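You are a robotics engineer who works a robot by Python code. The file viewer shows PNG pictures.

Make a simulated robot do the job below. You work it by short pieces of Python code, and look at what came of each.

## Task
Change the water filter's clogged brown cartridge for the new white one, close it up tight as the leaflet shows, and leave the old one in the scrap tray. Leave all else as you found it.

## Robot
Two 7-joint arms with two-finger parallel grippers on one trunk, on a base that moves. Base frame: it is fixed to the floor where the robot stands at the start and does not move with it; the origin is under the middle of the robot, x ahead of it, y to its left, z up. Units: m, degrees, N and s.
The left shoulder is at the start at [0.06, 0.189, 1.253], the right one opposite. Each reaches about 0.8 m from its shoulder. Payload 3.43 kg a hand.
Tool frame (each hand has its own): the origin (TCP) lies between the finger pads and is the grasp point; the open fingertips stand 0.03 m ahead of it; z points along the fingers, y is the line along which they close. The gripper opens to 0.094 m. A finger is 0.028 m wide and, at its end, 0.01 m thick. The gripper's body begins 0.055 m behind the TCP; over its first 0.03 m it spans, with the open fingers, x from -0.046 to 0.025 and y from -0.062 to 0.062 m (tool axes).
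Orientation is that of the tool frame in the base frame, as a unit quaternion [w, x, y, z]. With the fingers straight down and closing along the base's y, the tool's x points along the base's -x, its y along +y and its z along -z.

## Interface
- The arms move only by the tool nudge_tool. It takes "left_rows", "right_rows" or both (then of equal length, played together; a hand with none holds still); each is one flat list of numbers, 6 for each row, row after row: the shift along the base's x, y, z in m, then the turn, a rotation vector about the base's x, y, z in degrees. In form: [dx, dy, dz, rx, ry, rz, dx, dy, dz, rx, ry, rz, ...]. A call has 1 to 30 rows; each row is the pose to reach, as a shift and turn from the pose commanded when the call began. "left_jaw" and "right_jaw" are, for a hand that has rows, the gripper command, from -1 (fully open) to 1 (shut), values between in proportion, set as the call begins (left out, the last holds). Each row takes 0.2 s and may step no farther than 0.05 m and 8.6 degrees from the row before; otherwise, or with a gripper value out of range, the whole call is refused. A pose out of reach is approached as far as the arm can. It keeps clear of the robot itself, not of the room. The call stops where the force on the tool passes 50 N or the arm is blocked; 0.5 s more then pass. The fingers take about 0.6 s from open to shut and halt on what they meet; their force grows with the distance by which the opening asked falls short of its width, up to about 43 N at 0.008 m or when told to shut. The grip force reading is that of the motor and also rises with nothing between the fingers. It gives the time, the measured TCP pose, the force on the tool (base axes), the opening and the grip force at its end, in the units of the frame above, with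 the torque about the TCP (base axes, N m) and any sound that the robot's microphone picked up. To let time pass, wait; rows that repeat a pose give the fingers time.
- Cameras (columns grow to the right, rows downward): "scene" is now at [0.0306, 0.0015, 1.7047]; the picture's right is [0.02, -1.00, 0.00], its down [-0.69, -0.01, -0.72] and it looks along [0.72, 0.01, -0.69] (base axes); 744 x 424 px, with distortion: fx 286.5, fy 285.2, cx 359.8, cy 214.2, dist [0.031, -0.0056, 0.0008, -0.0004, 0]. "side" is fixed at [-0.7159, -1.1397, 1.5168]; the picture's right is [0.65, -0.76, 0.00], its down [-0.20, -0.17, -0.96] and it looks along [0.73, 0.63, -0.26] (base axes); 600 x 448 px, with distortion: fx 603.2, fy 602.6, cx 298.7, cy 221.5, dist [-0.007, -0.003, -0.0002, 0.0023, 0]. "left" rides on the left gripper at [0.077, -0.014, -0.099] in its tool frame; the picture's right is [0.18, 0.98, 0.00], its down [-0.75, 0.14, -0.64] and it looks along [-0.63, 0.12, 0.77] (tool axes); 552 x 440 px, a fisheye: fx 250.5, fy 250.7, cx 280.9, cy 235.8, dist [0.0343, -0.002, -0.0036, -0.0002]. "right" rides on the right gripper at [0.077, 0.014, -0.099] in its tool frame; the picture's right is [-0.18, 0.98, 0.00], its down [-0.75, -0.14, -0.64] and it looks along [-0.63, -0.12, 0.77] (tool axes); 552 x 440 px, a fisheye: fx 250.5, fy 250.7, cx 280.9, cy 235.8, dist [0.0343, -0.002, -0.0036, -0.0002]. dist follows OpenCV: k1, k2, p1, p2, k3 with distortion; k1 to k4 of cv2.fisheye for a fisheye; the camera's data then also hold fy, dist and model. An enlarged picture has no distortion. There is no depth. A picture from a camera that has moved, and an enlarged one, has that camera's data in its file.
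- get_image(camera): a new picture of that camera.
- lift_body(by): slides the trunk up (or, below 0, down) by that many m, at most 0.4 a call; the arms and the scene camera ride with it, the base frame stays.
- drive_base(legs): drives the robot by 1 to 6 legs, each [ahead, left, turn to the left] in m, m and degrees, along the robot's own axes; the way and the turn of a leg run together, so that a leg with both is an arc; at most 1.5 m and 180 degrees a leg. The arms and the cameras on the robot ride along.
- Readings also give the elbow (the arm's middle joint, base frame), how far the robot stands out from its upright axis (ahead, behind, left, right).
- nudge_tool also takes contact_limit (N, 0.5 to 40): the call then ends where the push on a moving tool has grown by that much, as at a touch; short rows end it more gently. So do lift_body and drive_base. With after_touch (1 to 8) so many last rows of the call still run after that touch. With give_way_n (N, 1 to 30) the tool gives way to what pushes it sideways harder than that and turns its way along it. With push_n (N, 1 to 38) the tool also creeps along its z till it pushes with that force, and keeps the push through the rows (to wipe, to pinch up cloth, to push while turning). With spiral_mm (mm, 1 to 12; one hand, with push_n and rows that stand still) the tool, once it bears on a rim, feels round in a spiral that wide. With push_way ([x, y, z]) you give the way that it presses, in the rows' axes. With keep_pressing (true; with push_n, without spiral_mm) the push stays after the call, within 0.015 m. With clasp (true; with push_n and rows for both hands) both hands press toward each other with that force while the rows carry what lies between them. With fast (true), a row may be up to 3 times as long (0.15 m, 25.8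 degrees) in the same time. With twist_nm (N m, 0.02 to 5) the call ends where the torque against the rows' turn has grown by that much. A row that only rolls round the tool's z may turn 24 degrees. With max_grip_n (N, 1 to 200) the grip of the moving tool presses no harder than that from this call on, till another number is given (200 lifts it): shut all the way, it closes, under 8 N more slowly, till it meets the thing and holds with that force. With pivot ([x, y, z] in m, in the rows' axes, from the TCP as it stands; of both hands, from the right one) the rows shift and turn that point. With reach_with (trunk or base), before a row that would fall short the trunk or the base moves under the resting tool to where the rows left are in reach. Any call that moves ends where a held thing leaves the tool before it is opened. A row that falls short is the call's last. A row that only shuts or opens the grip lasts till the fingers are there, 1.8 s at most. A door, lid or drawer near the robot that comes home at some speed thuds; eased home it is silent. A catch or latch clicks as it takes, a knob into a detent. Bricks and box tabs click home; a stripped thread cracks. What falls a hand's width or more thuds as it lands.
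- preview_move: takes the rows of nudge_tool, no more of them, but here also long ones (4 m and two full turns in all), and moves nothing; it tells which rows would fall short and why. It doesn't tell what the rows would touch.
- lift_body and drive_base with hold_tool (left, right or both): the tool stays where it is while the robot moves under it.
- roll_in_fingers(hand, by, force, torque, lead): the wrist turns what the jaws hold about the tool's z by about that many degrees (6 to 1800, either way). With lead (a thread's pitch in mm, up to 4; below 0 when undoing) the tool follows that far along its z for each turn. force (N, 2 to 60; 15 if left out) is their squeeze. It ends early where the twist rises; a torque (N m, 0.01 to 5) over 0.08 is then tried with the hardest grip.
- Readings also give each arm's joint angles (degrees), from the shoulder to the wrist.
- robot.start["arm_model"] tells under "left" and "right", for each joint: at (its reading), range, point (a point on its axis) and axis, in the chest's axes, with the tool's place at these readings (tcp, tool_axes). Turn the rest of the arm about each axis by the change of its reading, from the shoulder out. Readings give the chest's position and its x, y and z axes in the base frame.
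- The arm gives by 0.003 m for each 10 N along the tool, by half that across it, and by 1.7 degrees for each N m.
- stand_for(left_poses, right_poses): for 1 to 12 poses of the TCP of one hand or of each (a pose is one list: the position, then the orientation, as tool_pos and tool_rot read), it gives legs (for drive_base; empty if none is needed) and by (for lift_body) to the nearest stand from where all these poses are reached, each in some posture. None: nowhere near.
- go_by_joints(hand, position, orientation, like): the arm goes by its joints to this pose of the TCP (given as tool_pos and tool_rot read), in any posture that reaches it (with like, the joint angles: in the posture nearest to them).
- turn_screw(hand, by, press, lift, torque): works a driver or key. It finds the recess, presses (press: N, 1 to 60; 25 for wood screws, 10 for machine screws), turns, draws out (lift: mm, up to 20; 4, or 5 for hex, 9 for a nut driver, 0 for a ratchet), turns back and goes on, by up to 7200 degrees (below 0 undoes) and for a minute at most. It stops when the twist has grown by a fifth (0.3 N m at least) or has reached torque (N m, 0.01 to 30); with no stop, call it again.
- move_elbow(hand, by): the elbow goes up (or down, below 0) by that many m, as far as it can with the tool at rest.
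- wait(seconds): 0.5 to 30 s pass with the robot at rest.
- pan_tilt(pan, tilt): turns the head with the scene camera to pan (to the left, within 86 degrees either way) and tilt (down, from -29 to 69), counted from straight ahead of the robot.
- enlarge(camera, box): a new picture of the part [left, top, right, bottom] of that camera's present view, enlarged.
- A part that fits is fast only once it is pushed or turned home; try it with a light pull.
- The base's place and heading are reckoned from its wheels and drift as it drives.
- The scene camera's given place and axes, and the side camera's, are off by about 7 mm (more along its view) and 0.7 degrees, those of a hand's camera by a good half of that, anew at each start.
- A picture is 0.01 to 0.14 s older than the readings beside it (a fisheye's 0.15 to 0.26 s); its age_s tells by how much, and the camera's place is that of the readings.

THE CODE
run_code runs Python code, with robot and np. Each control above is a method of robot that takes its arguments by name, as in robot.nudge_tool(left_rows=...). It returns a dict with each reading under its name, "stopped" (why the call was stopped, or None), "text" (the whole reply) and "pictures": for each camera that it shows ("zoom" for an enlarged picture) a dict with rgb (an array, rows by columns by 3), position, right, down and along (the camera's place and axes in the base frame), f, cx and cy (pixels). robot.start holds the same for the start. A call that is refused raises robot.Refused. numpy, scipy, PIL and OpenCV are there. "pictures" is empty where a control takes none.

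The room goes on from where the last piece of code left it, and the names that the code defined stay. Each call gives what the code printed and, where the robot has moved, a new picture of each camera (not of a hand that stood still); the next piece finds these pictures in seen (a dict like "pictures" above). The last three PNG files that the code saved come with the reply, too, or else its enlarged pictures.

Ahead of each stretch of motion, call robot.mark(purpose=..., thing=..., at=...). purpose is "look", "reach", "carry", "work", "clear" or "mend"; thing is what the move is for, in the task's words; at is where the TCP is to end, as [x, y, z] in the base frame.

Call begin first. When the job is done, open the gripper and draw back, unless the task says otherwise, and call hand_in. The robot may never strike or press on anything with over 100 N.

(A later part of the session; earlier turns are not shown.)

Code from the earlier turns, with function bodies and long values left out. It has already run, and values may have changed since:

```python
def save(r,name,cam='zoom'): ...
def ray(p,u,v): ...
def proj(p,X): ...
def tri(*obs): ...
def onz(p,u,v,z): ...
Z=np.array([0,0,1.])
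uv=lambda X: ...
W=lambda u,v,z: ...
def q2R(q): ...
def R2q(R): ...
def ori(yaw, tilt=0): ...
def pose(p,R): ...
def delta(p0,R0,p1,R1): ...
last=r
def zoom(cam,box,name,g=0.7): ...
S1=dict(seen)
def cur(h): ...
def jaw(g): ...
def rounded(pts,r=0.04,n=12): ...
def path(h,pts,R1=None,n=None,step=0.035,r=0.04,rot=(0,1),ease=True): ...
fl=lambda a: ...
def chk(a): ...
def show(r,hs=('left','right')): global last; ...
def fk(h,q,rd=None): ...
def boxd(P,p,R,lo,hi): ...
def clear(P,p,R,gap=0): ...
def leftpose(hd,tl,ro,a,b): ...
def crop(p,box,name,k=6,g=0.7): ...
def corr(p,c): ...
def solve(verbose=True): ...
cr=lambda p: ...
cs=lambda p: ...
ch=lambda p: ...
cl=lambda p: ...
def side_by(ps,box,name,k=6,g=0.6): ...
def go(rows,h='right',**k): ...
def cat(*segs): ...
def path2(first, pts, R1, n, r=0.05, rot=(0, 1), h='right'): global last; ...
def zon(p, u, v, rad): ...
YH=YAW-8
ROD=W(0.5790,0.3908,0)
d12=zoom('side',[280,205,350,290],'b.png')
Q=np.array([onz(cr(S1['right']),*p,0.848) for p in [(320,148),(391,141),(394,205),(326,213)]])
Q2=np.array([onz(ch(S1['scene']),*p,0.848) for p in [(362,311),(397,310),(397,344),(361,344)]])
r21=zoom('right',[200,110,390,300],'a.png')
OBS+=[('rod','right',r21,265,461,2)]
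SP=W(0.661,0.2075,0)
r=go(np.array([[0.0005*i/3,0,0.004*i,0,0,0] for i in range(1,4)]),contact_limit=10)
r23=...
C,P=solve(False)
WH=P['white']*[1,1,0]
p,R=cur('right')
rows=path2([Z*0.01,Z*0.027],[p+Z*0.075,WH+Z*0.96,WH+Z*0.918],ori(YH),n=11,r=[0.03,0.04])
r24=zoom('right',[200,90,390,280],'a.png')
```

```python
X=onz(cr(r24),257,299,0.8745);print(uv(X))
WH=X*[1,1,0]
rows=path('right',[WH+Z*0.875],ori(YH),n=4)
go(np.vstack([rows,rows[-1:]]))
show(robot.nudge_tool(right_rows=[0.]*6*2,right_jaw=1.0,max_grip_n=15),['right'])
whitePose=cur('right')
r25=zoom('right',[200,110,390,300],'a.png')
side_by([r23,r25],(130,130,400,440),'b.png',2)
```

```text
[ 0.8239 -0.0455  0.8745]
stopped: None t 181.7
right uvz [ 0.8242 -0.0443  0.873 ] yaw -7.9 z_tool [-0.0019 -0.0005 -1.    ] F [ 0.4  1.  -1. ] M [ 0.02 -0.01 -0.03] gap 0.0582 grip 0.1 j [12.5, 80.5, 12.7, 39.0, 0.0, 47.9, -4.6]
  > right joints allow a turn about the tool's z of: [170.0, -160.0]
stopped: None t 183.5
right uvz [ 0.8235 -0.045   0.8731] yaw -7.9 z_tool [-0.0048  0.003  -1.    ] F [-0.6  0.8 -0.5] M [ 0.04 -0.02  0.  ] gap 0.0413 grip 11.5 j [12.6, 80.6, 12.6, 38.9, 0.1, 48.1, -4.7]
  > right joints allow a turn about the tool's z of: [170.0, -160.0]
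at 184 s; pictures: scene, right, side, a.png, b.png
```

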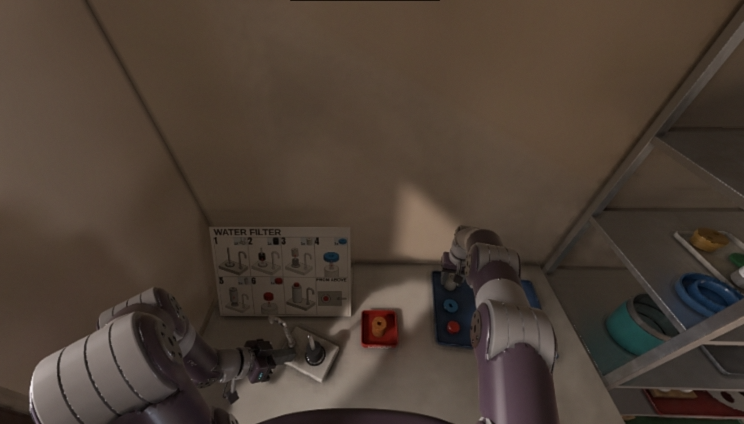

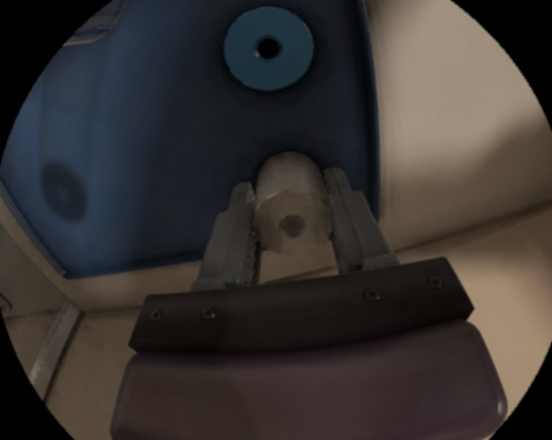

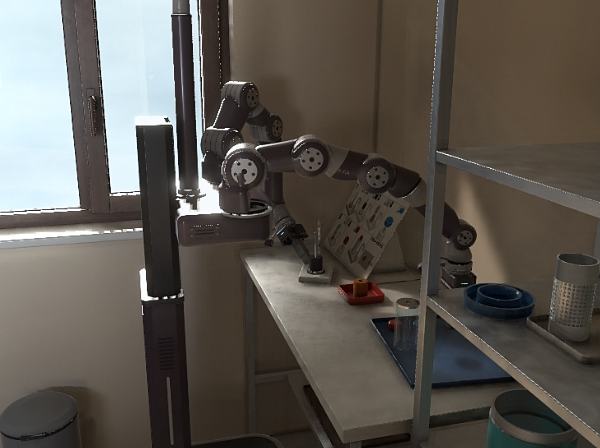

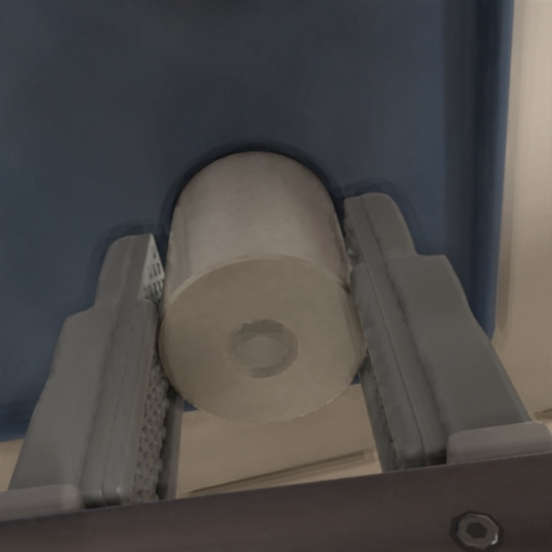

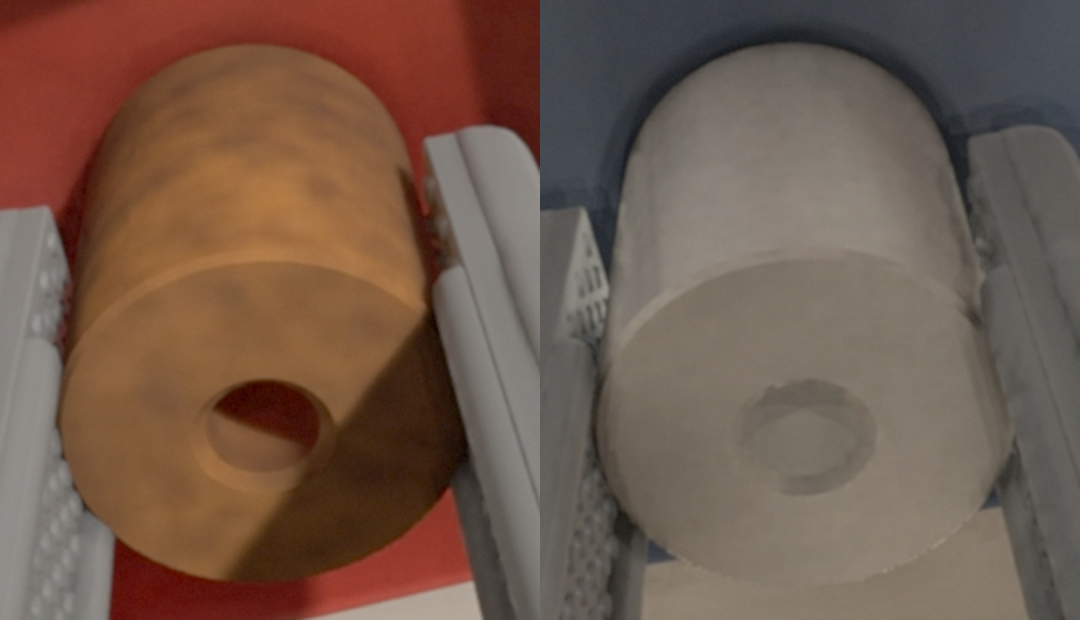

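```python
TG=W(0.5782,0.3902,0)
robot.mark(purpose='carry',thing='new white cartridge, onto the rod',at=fl(TG+Z*0.944))
p,R=cur('right')
rows=path2([Z*0.006,Z*0.02],[p+W(-0.01,0.01,0.11),TG+Z*1.075,TG+Z*1.03],ori(YH),n=18,r=[0.07,0.04])
print(chk(rows))
for w in rows: print(uv(p+w[:3]))
go(np.vstack([rows,rows[-1:]]))
r26=zoom('right',[200,70,390,260],'a.png')
d19=zoom('side',[295,190,340,255],'b.png')
s6=zoom('scene',[285,305,345,365],'c.png')
```

```text
(20, np.float64(0.041236029574649724), np.float64(0.018273961683585357))
[ 0.8235 -0.045   0.8791]
[ 0.8235 -0.045   0.8931]
[ 0.8214 -0.0429  0.9121]
[ 0.8178 -0.0386  0.9355]
[ 0.8107 -0.0278  0.9606]
[ 0.7987 -0.0077  0.9821]
[0.7827 0.0206 0.9949]
[0.7648 0.0528 1.0021]
[0.7461 0.0867 1.0094]
[0.7268 0.1216 1.017 ]
[0.7072 0.1571 1.0246]
[0.6876 0.1926 1.0323]
[0.6682 0.2275 1.0398]
[0.6495 0.2614 1.0472]
[0.6316 0.2936 1.0541]
[0.6149 0.3238 1.0607]
[0.5997 0.3514 1.0666]
[0.5861 0.3759 1.0668]
[0.579  0.3888 1.0491]
[0.5782 0.3902 1.03  ]
stopped: None t 188.7
right uvz [0.5786 0.3903 1.0294] yaw -7.9 z_tool [ 0.0048 -0.003  -1.    ] F [-0.3 -0.2 -1.2] M [-0.01 -0.02  0.04] gap 0.0413 grip 12.3 j [-49.1, 30.5, 30.7, 83.1, -0.6, 35.7, 57.5]
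  > right joints allow a turn about the tool's z of: [110.0, -230.0]
at 189 s; pictures: scene, right, side, a.png, b.png, c.png
```

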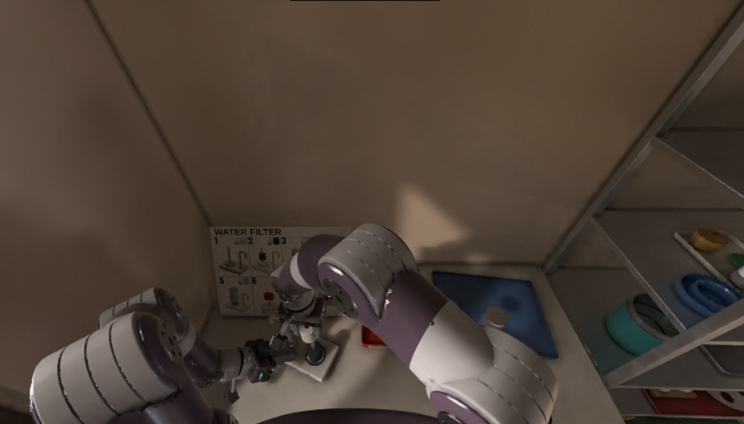

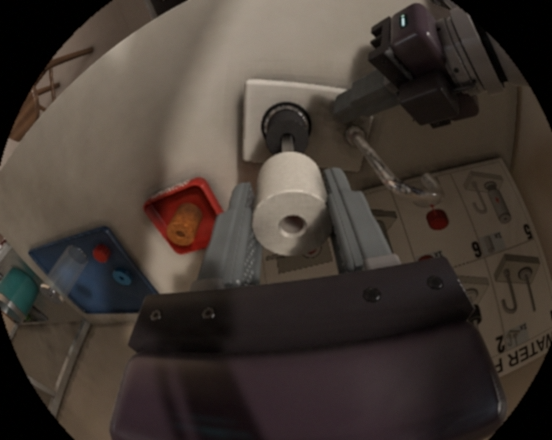

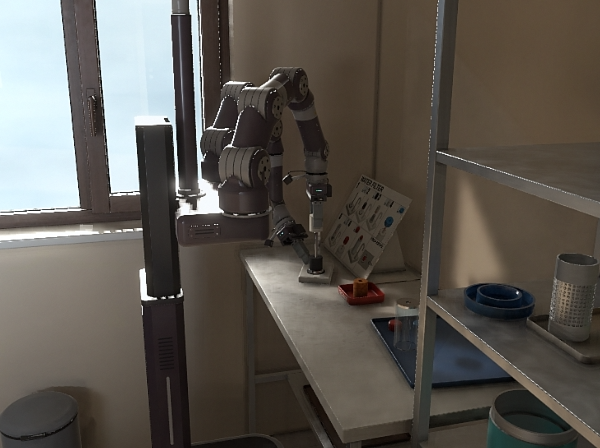

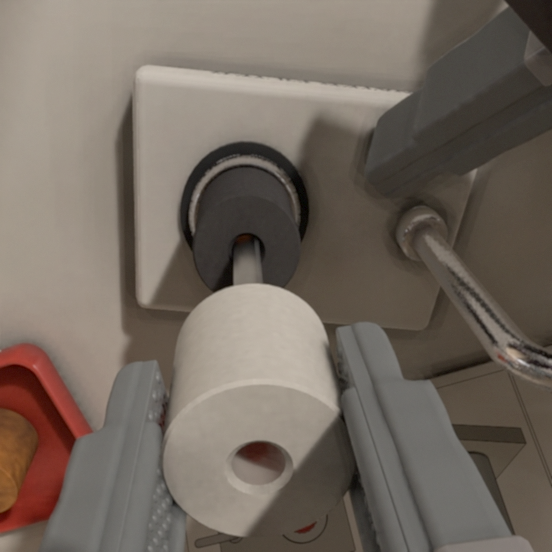

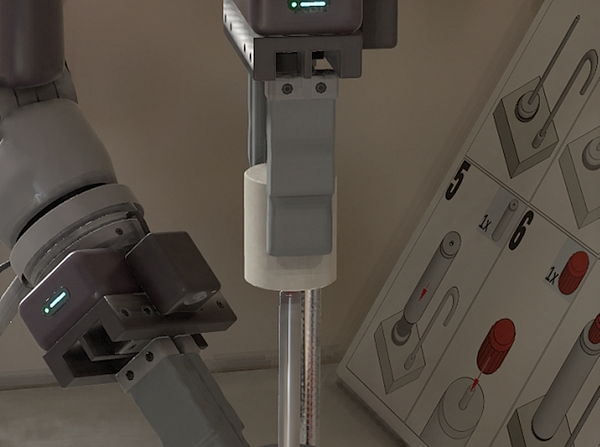

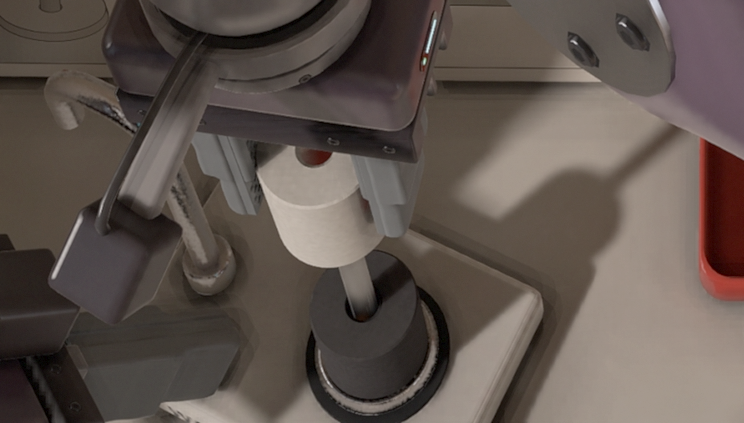

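```python
p,R=cur('right')
dz=np.arange(1,19)*0.005
rows=np.array([[0,0,-d,0,0,0] for d in dz])
go(rows,contact_limit=5)
r27=zoom('right',[200,110,390,300],'a.png')
d20=zoom('side',[295,215,340,280],'b.png')
```

```text
stopped: stopped in row 18 (right hand): the force on the tool changed by as much as was asked; the commanded pose now lies on the row's line, as far along as the tool got t 193.0
right uvz [0.5786 0.3905 0.9442] yaw -7.9 z_tool [ 0.0048 -0.003  -1.    ] F [ 0.4 -0.1 -0.4] M [0.08 0.01 0.01] gap 0.0413 grip 12.7 j [-48.9, 42.1, 33.8, 77.2, -0.7, 27.0, 57.5]
  > right joints allow a turn about the tool's z of: [110.0, -230.0]
  > stopped in row 18 (right hand): the force on the tool changed by as much as was asked; the commanded pose now lies on the row's line, as far along as the tool got
at 193 s; pictures: scene, right, side, a.png, b.png
```

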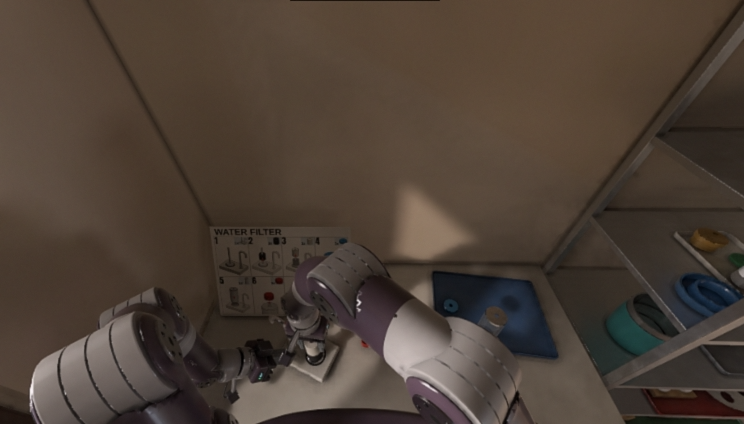

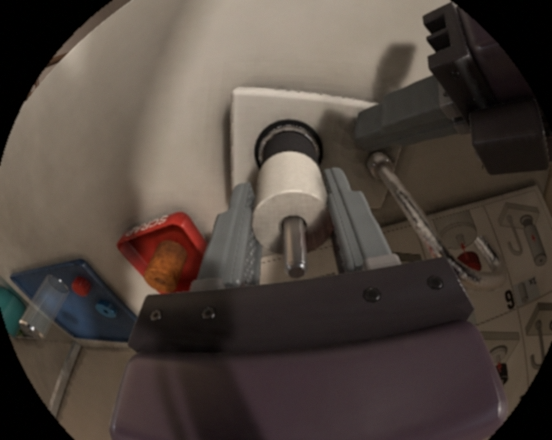

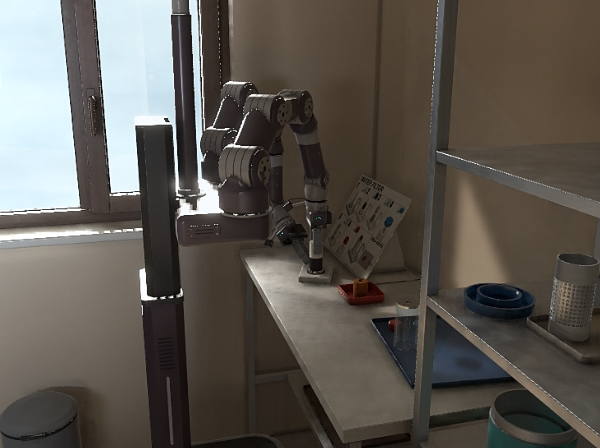

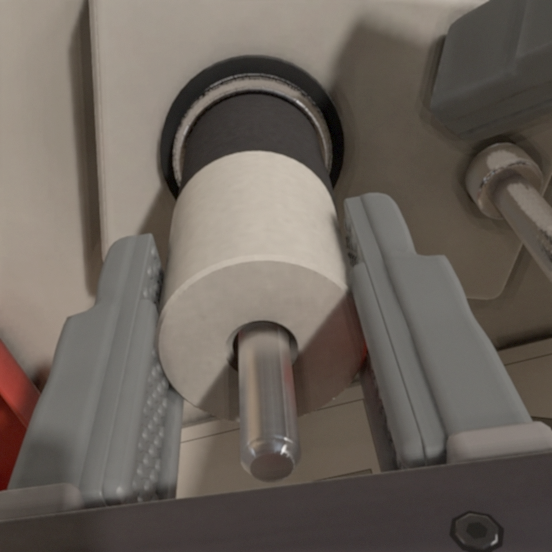

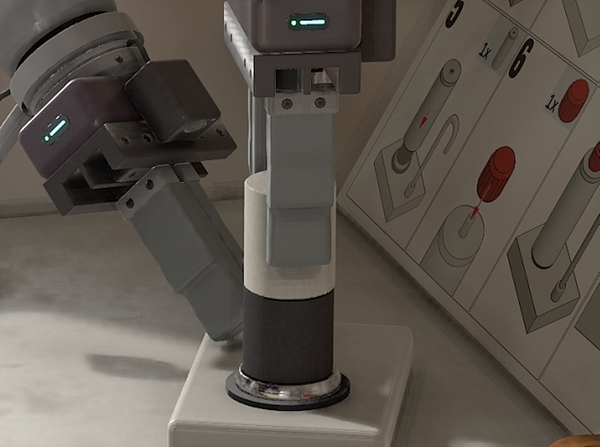

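```python
robot.mark(purpose='clear',thing='new white cartridge',at=fl(cur('right')[0]+Z*0.08))
show(robot.nudge_tool(right_rows=[0.]*6*2,right_jaw=jaw(0.062)),['right'])
WP=W(0.7428,-0.0299,0)
p,R=cur('right')
rows=path2([Z*0.01,Z*0.03,Z*0.055],[p+Z*0.092,WP+W(0,0.01,0.96),WP+Z*0.885],ori(YH),n=15,r=[0.025,0.06])
print(chk(rows))
for w in rows: print(uv(p+w[:3]))
robot.mark(purpose='reach',thing='blue washer',at=fl(WP+Z*0.8575))
go(rows)
rows=path('right',[WP+Z*0.8575],ori(YH),n=3)
go(np.vstack([rows,rows[-1:]]))
r28=zoom('right',[200,110,390,300],'a.png')
d21=zoom('side',[295,215,340,280],'b.png')
```

```text
stopped: None t 193.7
right uvz [0.5786 0.3891 0.9426] yaw -7.9 z_tool [ 0.0048 -0.003  -1.    ] F [-0.5 -0.5 -0.1] M [0.02 0.01 0.01] gap 0.0615 grip 0.1 j [-49.0, 42.1, 33.9, 77.3, -0.8, 26.9, 57.6]
  > right joints allow a turn about the tool's z of: [110.0, -230.0]
(18, np.float64(0.044357354635585426), np.float64(0.02192875402030243))
[0.5786 0.3891 0.9526]
[0.5786 0.3891 0.9726]
[0.5786 0.3891 0.9976]
[0.5791 0.3881 1.0187]
[0.587  0.3683 1.0307]
[0.599  0.3385 1.0254]
[0.6125 0.3048 1.0192]
[0.6272 0.2681 1.0125]
[0.6428 0.2293 1.0055]
[0.6589 0.1891 0.9981]
[0.6752 0.1485 0.9907]
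[0.6913 0.1084 0.9834]
[0.7069 0.0695 0.9763]
[0.7216 0.0329 0.9695]
[0.7339 0.0012 0.9561]
[ 0.7408 -0.0187  0.9318]
[ 0.7427 -0.0269  0.9059]
[ 0.7428 -0.0299  0.885 ]
stopped: None t 198.6
right uvz [ 0.7437 -0.0285  0.8854] yaw -8.6 z_tool [-0.002  -0.0004 -1.    ] F [ 0.6 -0.8  0.1] M [-0.04  0.02 -0.02] gap 0.0615 grip 0.1 j [12.7, 57.4, 29.6, 64.1, -0.1, 29.1, -4.2]
  > right joints allow a turn about the tool's z of: [170.0, -160.0]
stopped: None t 199.8
right uvz [ 0.7419 -0.0292  0.8579] yaw -7.6 z_tool [ 0.0019  0.0005 -1.    ] F [ 0.3  0.3 -0.4] M [-0.02  0.05 -0.03] gap 0.0615 grip 0.1 j [12.9, 61.9, 29.6, 61.3, 0.2, 27.1, -5.8]
  > right joints allow a turn about the tool's z of: [170.0, -160.0]
at 200 s; pictures: scene, right, side, a.png, b.png
```

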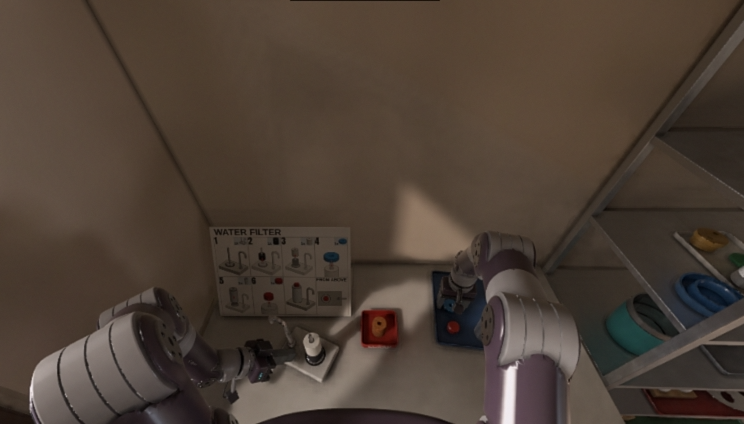

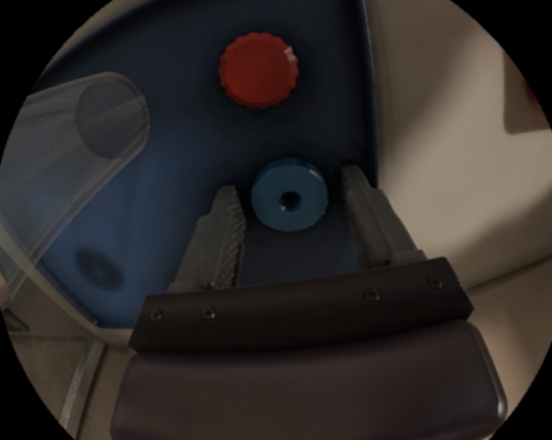

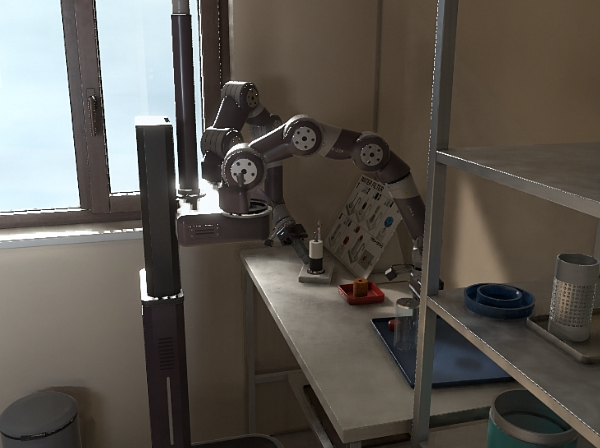

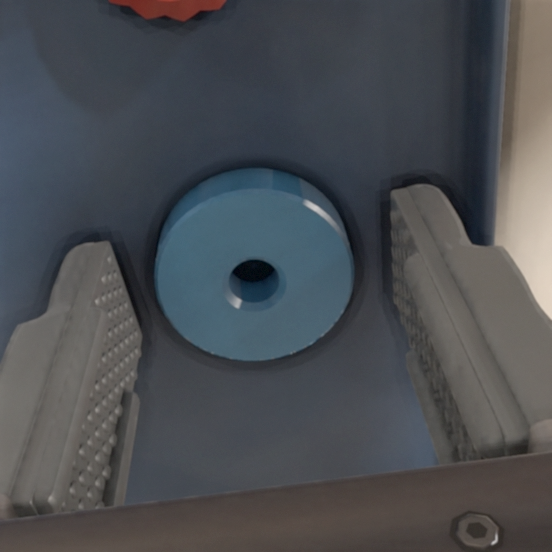

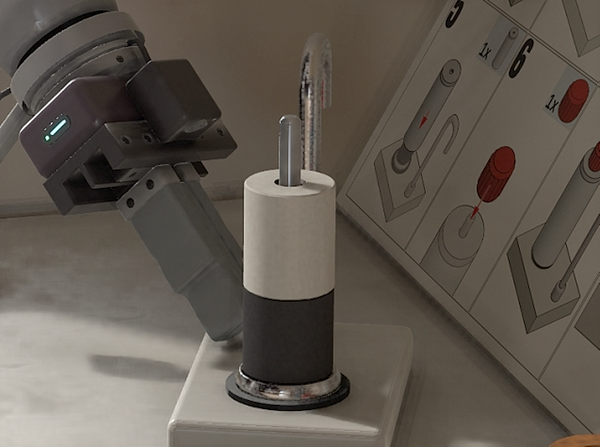

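```python
show(robot.nudge_tool(right_rows=[0.,0,-0.0007,0,0,0]*2,right_jaw=1.0,max_grip_n=15),['right'])
r29=zoom('right',[200,110,390,300],'a.png')
assert 0.040<last['right_finger_gap']<0.047
TG=W(0.5792,0.3905,0)
robot.mark(purpose='carry',thing='blue washer, onto the rod',at=fl(TG+Z*0.977))
p,R=cur('right')
rows=path2([Z*0.006,Z*0.02],[p+W(0,0.005,0.11),TG+Z*1.058,TG+Z*1.016],ori(YH),n=16,r=[0.07,0.04])
print(chk(rows))
for w in rows: print(uv(p+w[:3]))
go(np.vstack([rows,rows[-1:]]))
r30=zoom('right',[200,110,390,300],'b.png')
d22=zoom('side',[295,190,340,255],'c.png')
```

```text
stopped: None t 201.8
right uvz [ 0.7423 -0.0292  0.8579] yaw -7.5 z_tool [-0.0029  0.0034 -1.    ] F [-1.2  0.7  1.3] M [-0.02 -0.04  0.01] gap 0.0432 grip 13.0 j [12.9, 62.1, 29.4, 61.0, 0.3, 27.5, -5.9]
  > right joints allow a turn about the tool's z of: [170.0, -160.0]
(18, np.float64(0.04274529927678793), np.float64(0.036553153731240906))
[ 0.7423 -0.0292  0.8639]
[ 0.7423 -0.0292  0.8779]
[ 0.7423 -0.0281  0.8981]
[ 0.7413 -0.0241  0.9236]
[ 0.7369 -0.0114  0.9509]
[0.7273 0.0137 0.9724]
[0.7142 0.0474 0.9835]
[0.6997 0.0842 0.9914]
[0.6847 0.1224 0.9998]
[0.6693 0.1614 1.0082]
[0.654  0.2004 1.0167]
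[0.6389 0.2387 1.025 ]
[0.6245 0.2755 1.033 ]
[0.6109 0.31   1.0405]
[0.5984 0.3417 1.0474]
[0.5873 0.3699 1.051 ]
[0.5802 0.3879 1.0359]
[0.5792 0.3905 1.016 ]
stopped: None t 206.2
right uvz [0.5783 0.3901 1.0167] yaw -8.1 z_tool [ 0.0019  0.0004 -1.    ] F [-0.4  0.4 -0.9] M [-0.01 -0.01  0.  ] gap 0.0432 grip 12.8 j [-49.0, 32.1, 31.3, 82.7, -0.1, 33.8, 56.9]
  > right joints allow a turn about the tool's z of: [110.0, -230.0]
at 206 s; pictures: scene, right, side, a.png, b.png, c.png
```

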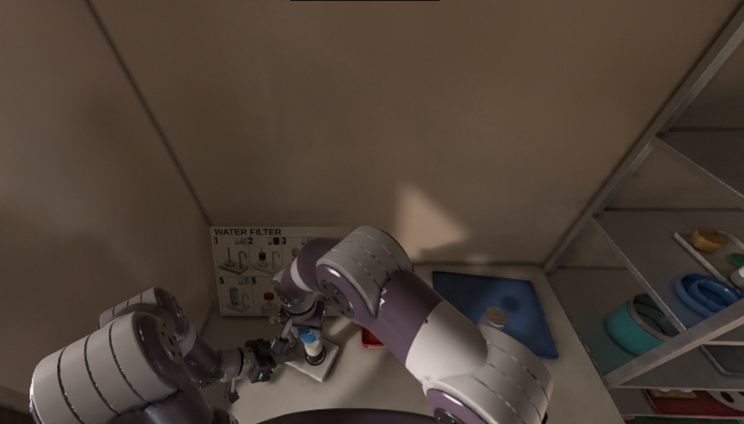

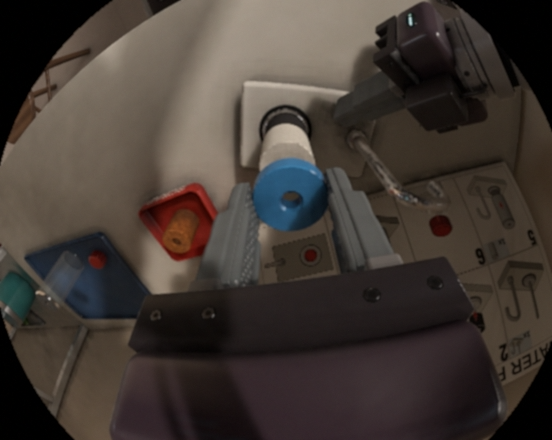

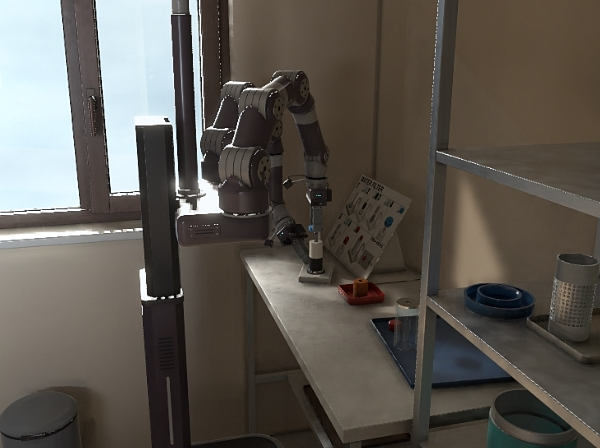

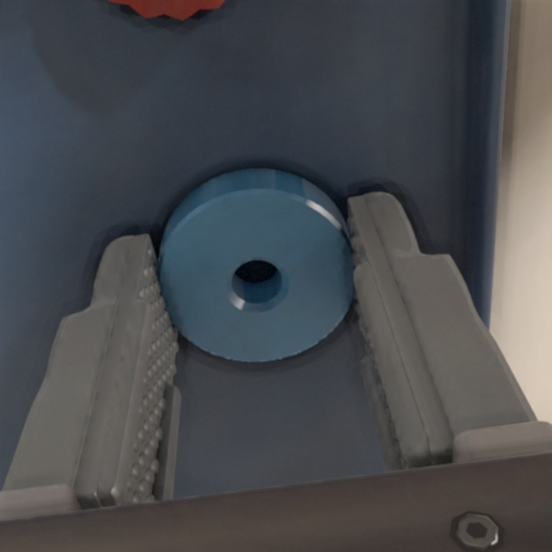

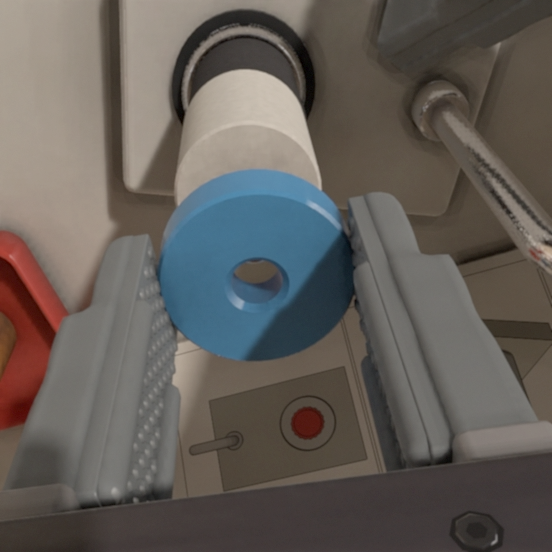

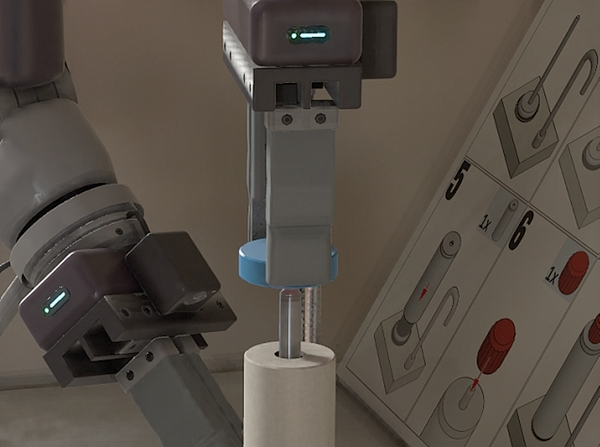

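```python
dz=np.arange(1,10)*0.005
rows=np.array([list(W(0.001,0.0002,-d))+[0,0,0] for d in dz])
go(rows,contact_limit=3)
r31=zoom('right',[200,110,390,300],'a.png')
d23=zoom('side',[295,215,340,280],'b.png')
```

```text
stopped: stopped in row 9 (right hand): the force on the tool changed by as much as was asked; the commanded pose now lies on the row's line, as far along as the tool got t 208.6
right uvz [0.581  0.3902 0.9796] yaw -8.1 z_tool [ 0.0019  0.0004 -1.    ] F [-0.4  0.7  0. ] M [ 0.04  0.01 -0.02] gap 0.0432 grip 13.3 j [-48.7, 37.0, 32.7, 80.3, 0.0, 29.9, 56.6]
  > right joints allow a turn about the tool's z of: [110.0, -230.0]
  > stopped in row 9 (right hand): the force on the tool changed by as much as was asked; the commanded pose now lies on the row's line, as far along as the tool got
at 209 s; pictures: scene, right, side, a.png, b.png
```

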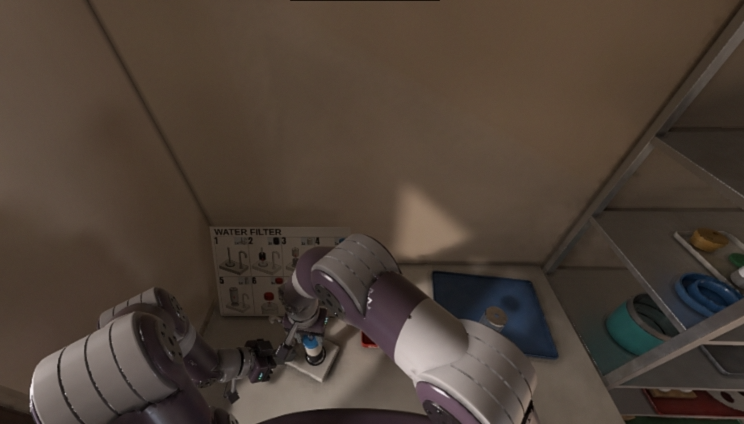

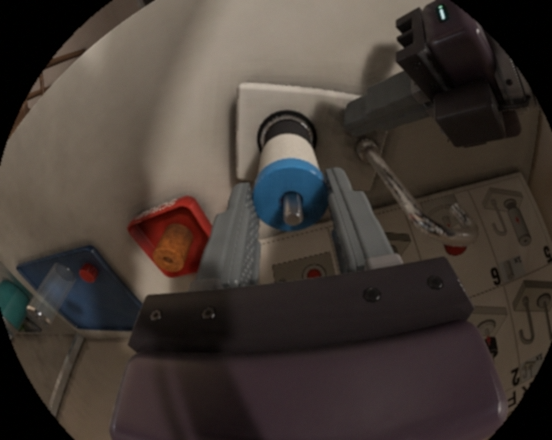

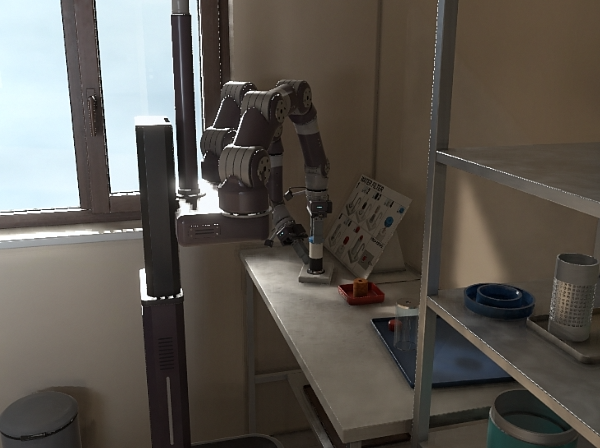

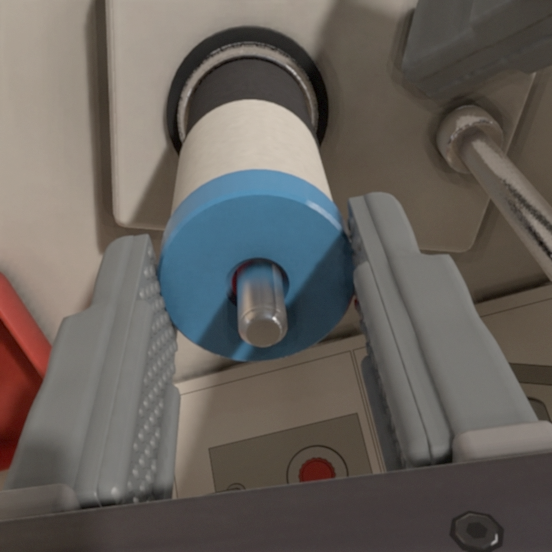

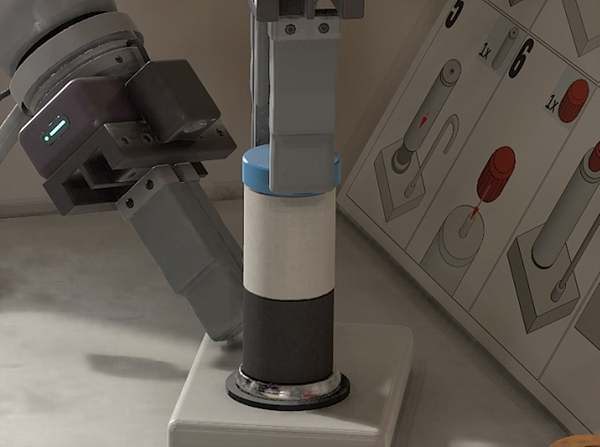

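```python
robot.mark(purpose='clear',thing='blue washer',at=fl(cur('right')[0]+Z*0.05))
show(robot.nudge_tool(right_rows=[0.]*6*2,right_jaw=jaw(0.074)),['right'])
HP=W(0.6563,-0.1158,0)
p,R=cur('right')
rows=path2([Z*0.008,Z*0.024],[p+Z*0.06,HP+Z*1.02,HP+Z*0.968],ori(YH),n=16,r=[0.025,0.035])
print(chk(rows))
for w in rows: print(uv(p+w[:3]))
robot.mark(purpose='reach',thing='clear housing',at=fl(HP+Z*0.932))
go(rows)
rows=path('right',[HP+Z*0.932],ori(YH),n=3)
go(np.vstack([rows,rows[-1:]]))
show(robot.nudge_tool(right_rows=[0.]*6*2,right_jaw=1.0,max_grip_n=20),['right'])
r32=zoom('right',[200,110,390,300],'a.png')
d24=zoom('side',[295,215,340,280],'b.png')
```

```text
stopped: None t 209.5
right uvz [0.5808 0.3903 0.9792] yaw -8.1 z_tool [ 0.0019  0.0004 -1.    ] F [-0.3  0.4  0.1] M [-0.03 -0.01 -0.03] gap 0.0739 grip 0.0 j [-48.7, 37.1, 32.7, 80.2, -0.1, 29.9, 56.7]
  > right joints allow a turn about the tool's z of: [110.0, -230.0]
(18, np.float64(0.04498022237573832), np.float64(0.009166084633253344))
[0.5808 0.3903 0.9872]
[0.5808 0.3903 1.0032]
[0.581  0.3889 1.0244]
[0.5841 0.3682 1.0382]
[0.5889 0.3363 1.0372]
[0.5943 0.3002 1.0358]
[0.6002 0.2608 1.0343]
[0.6064 0.2188 1.0327]
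[0.6129 0.1752 1.031 ]
[0.6195 0.1307 1.0294]
[0.6262 0.0863 1.0277]
[0.6327 0.0427 1.026 ]
[0.6389 0.0007 1.0244]
[ 0.6448 -0.0387  1.0229]
[ 0.6502 -0.0748  1.0216]
[ 0.6547 -0.1051  1.0135]
[ 0.6563 -0.1156  0.9893]
[ 0.6563 -0.1158  0.968 ]
stopped: None t 214.2
right uvz [ 0.6558 -0.116   0.9687] yaw -8.1 z_tool [ 0.0019  0.0004 -1.    ] F [-0.3  0.1 -0.4] M [ 0.02  0.   -0.03] gap 0.0739 grip 0.1 j [27.9, 35.2, 35.4, 83.8, 0.3, 25.6, -20.3]
  > right joints allow a turn about the tool's z of: [190.0, -150.0]
stopped: None t 215.3
right uvz [ 0.6556 -0.1159  0.9305] yaw -7.9 z_tool [ 0.0009 -0.0039 -1.    ] F [1.  0.5 0.3] M [-0.02  0.01 -0.01] gap 0.0739 grip 0.0 j [27.5, 40.6, 36.5, 80.5, -0.8, 22.1, -18.9]
  > right joints allow a turn about the tool's z of: [190.0, -150.0]
stopped: None t 216.9
right uvz [ 0.6556 -0.1157  0.9311] yaw -7.9 z_tool [-0.0015 -0.0024 -1.    ] F [-0.6 -0.3  0.9] M [-0.01 -0.03  0.01] gap 0.0576 grip 16.9 j [27.7, 40.9, 36.4, 80.3, -0.5, 22.4, -19.3]
  > right joints allow a turn about the tool's z of: [190.0, -150.0]
at 217 s; pictures: scene, right, side, a.png, b.png
```

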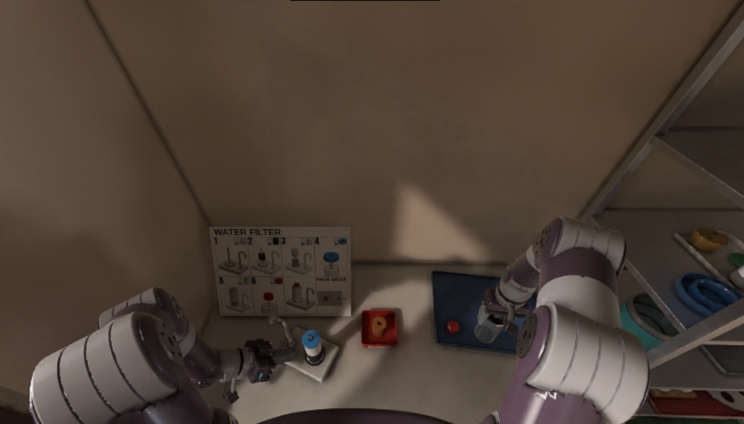

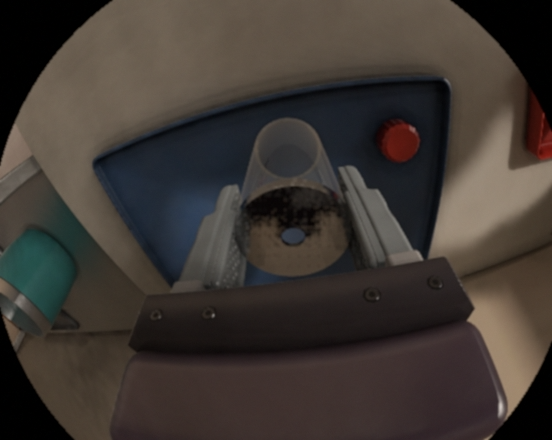

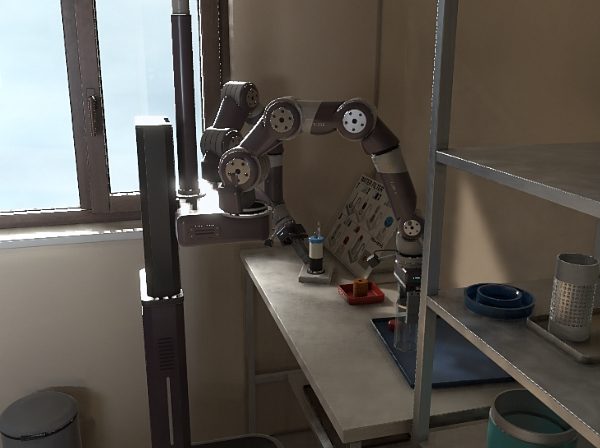

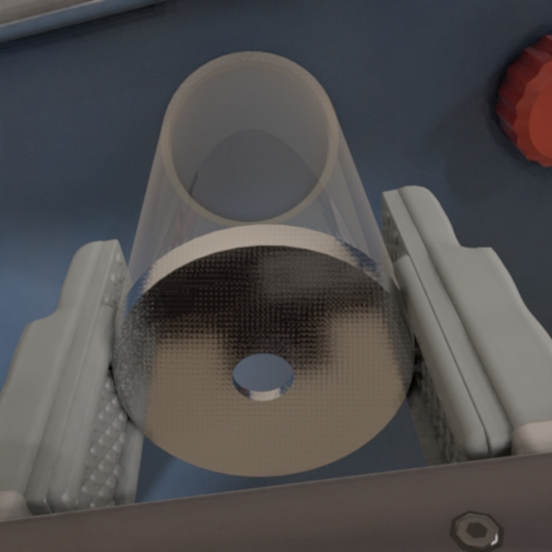

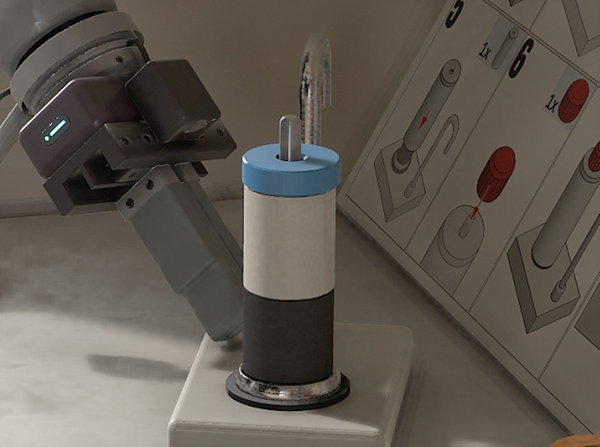

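```python
TG=W(0.5786,0.3907,0)
robot.mark(purpose='carry',thing='clear housing, over the cartridges',at=fl(TG+Z*0.954))
p,R=cur('right')
rows=path2([Z*0.006,Z*0.02],[p+W(0,0.0,0.135),TG+Z*1.125,TG+Z*1.072],ori(YH),n=20,r=[0.09,0.03])
print(chk(rows))
for w in rows: print(uv(p+w[:3]))
go(np.vstack([rows,rows[-1:]]))
r33=zoom('right',[230,90,350,210],'a.png')
d25=zoom('side',[295,200,340,265],'b.png')
s7=zoom('scene',[285,305,345,365],'c.png')
```

```text
(22, np.float64(0.0399867042049552), np.float64(0.00858049149632128))
[ 0.6556 -0.1157  0.9371]
[ 0.6556 -0.1157  0.9511]
[ 0.6556 -0.1157  0.9695]
[ 0.6555 -0.1149  0.9921]
[ 0.6546 -0.1095  1.018 ]
[ 0.6525 -0.0952  1.044 ]
[ 0.6486 -0.07    1.0642]
[ 0.6436 -0.037   1.0748]
[ 0.6381 -0.0006  1.0795]
[0.6323 0.0372 1.0839]
[0.6264 0.076  1.0884]
[0.6205 0.1153 1.093 ]
[0.6145 0.1546 1.0975]
[0.6086 0.1934 1.102 ]
[0.6028 0.2312 1.1065]
[0.5973 0.2677 1.1107]
[0.592  0.3022 1.1147]
[0.5872 0.3344 1.1185]
[0.5827 0.3638 1.1217]
[0.5792 0.3868 1.1124]
[0.5786 0.3907 1.0904]
[0.5786 0.3907 1.072 ]
stopped: None t 222.5
right uvz [0.5779 0.3907 1.0725] yaw -7.9 z_tool [-0.0015 -0.0024 -1.    ] F [-1.   0.1 -1.1] M [0.   0.01 0.02] gap 0.0576 grip 17.1 j [-48.9, 26.3, 27.8, 85.0, -0.2, 41.0, 56.9]
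  > right joints allow a turn about the tool's z of: [110.0, -230.0]
at 222 s; pictures: scene, right, side, a.png, b.png, c.png
```

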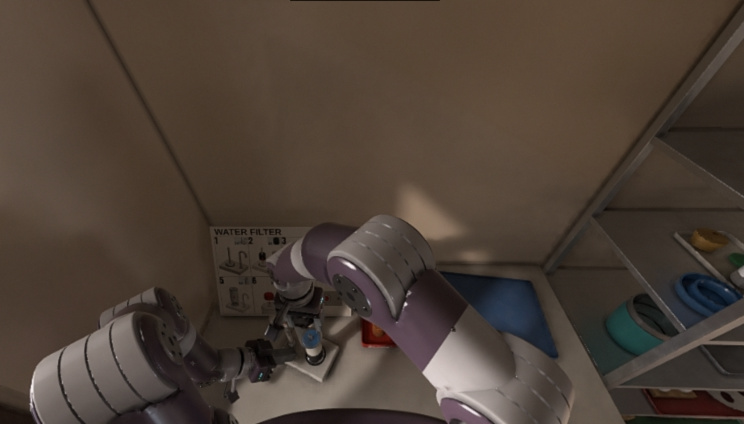

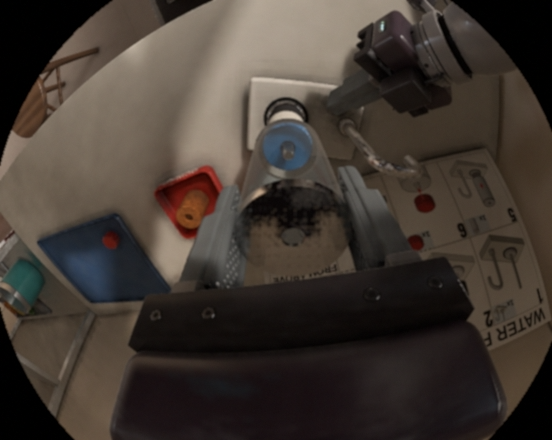

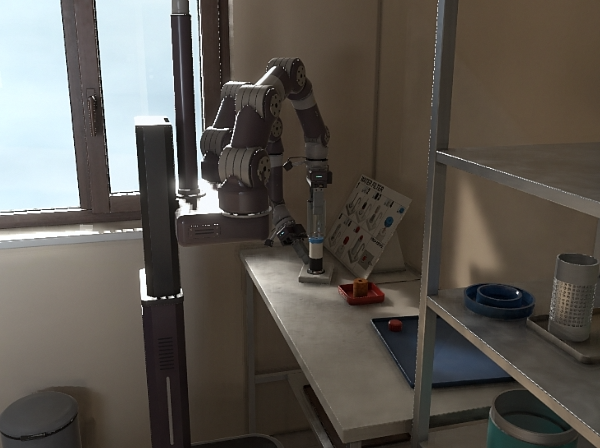

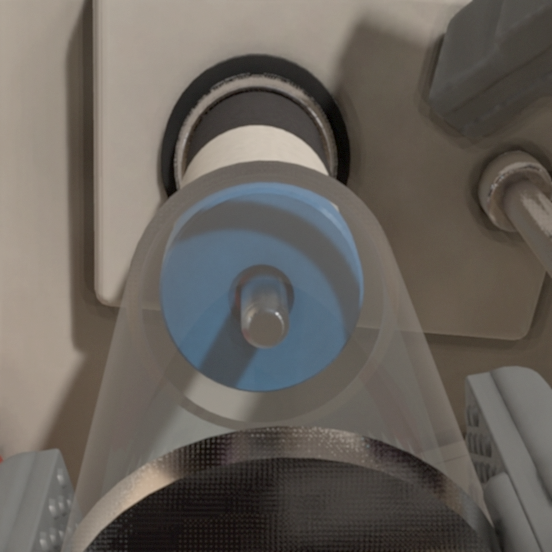

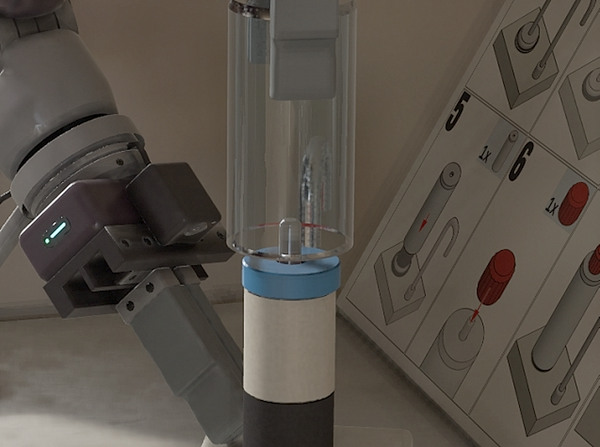

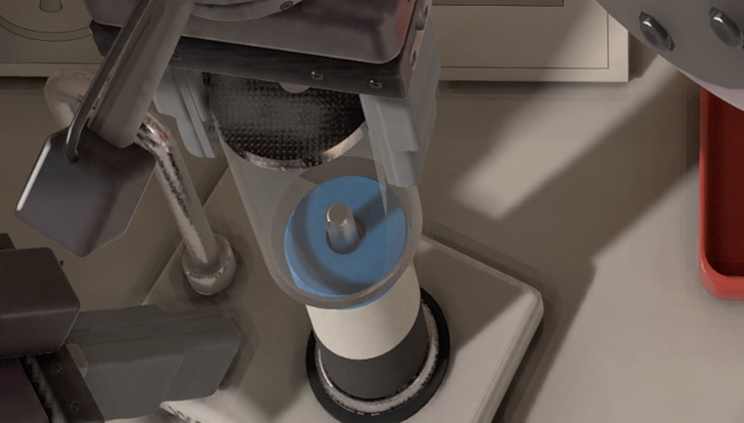

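```python
dz=np.arange(1,26)*0.005
rows=np.array([list(W(0.0004,0.0,-d))+[0,0,0] for d in dz])
go(rows,contact_limit=6)
r34=zoom('right',[200,110,390,300],'a.png')
d26=zoom('side',[280,205,350,290],'b.png')
side_by([d12,d26],(240,140,380,380),'c.png',3)
```

```text
stopped: stopped in row 25 (right hand): the force on the tool changed by as much as was asked; the commanded pose now lies on the row's line, as far along as the tool got t 228.1
right uvz [0.579  0.391  0.9536] yaw -7.9 z_tool [-0.001  -0.0043 -1.    ] F [-0.4  0.4 -0.8] M [-0.    0.02 -0.02] gap 0.0576 grip 17.0 j [-48.8, 41.1, 32.9, 78.2, -0.3, 28.0, 56.9]
  > right joints allow a turn about the tool's z of: [110.0, -230.0]
  > stopped in row 25 (right hand): the force on the tool changed by as much as was asked; the commanded pose now lies on the row's line, as far along as the tool got
at 228 s; pictures: scene, right, side, a.png, b.png, c.png
```

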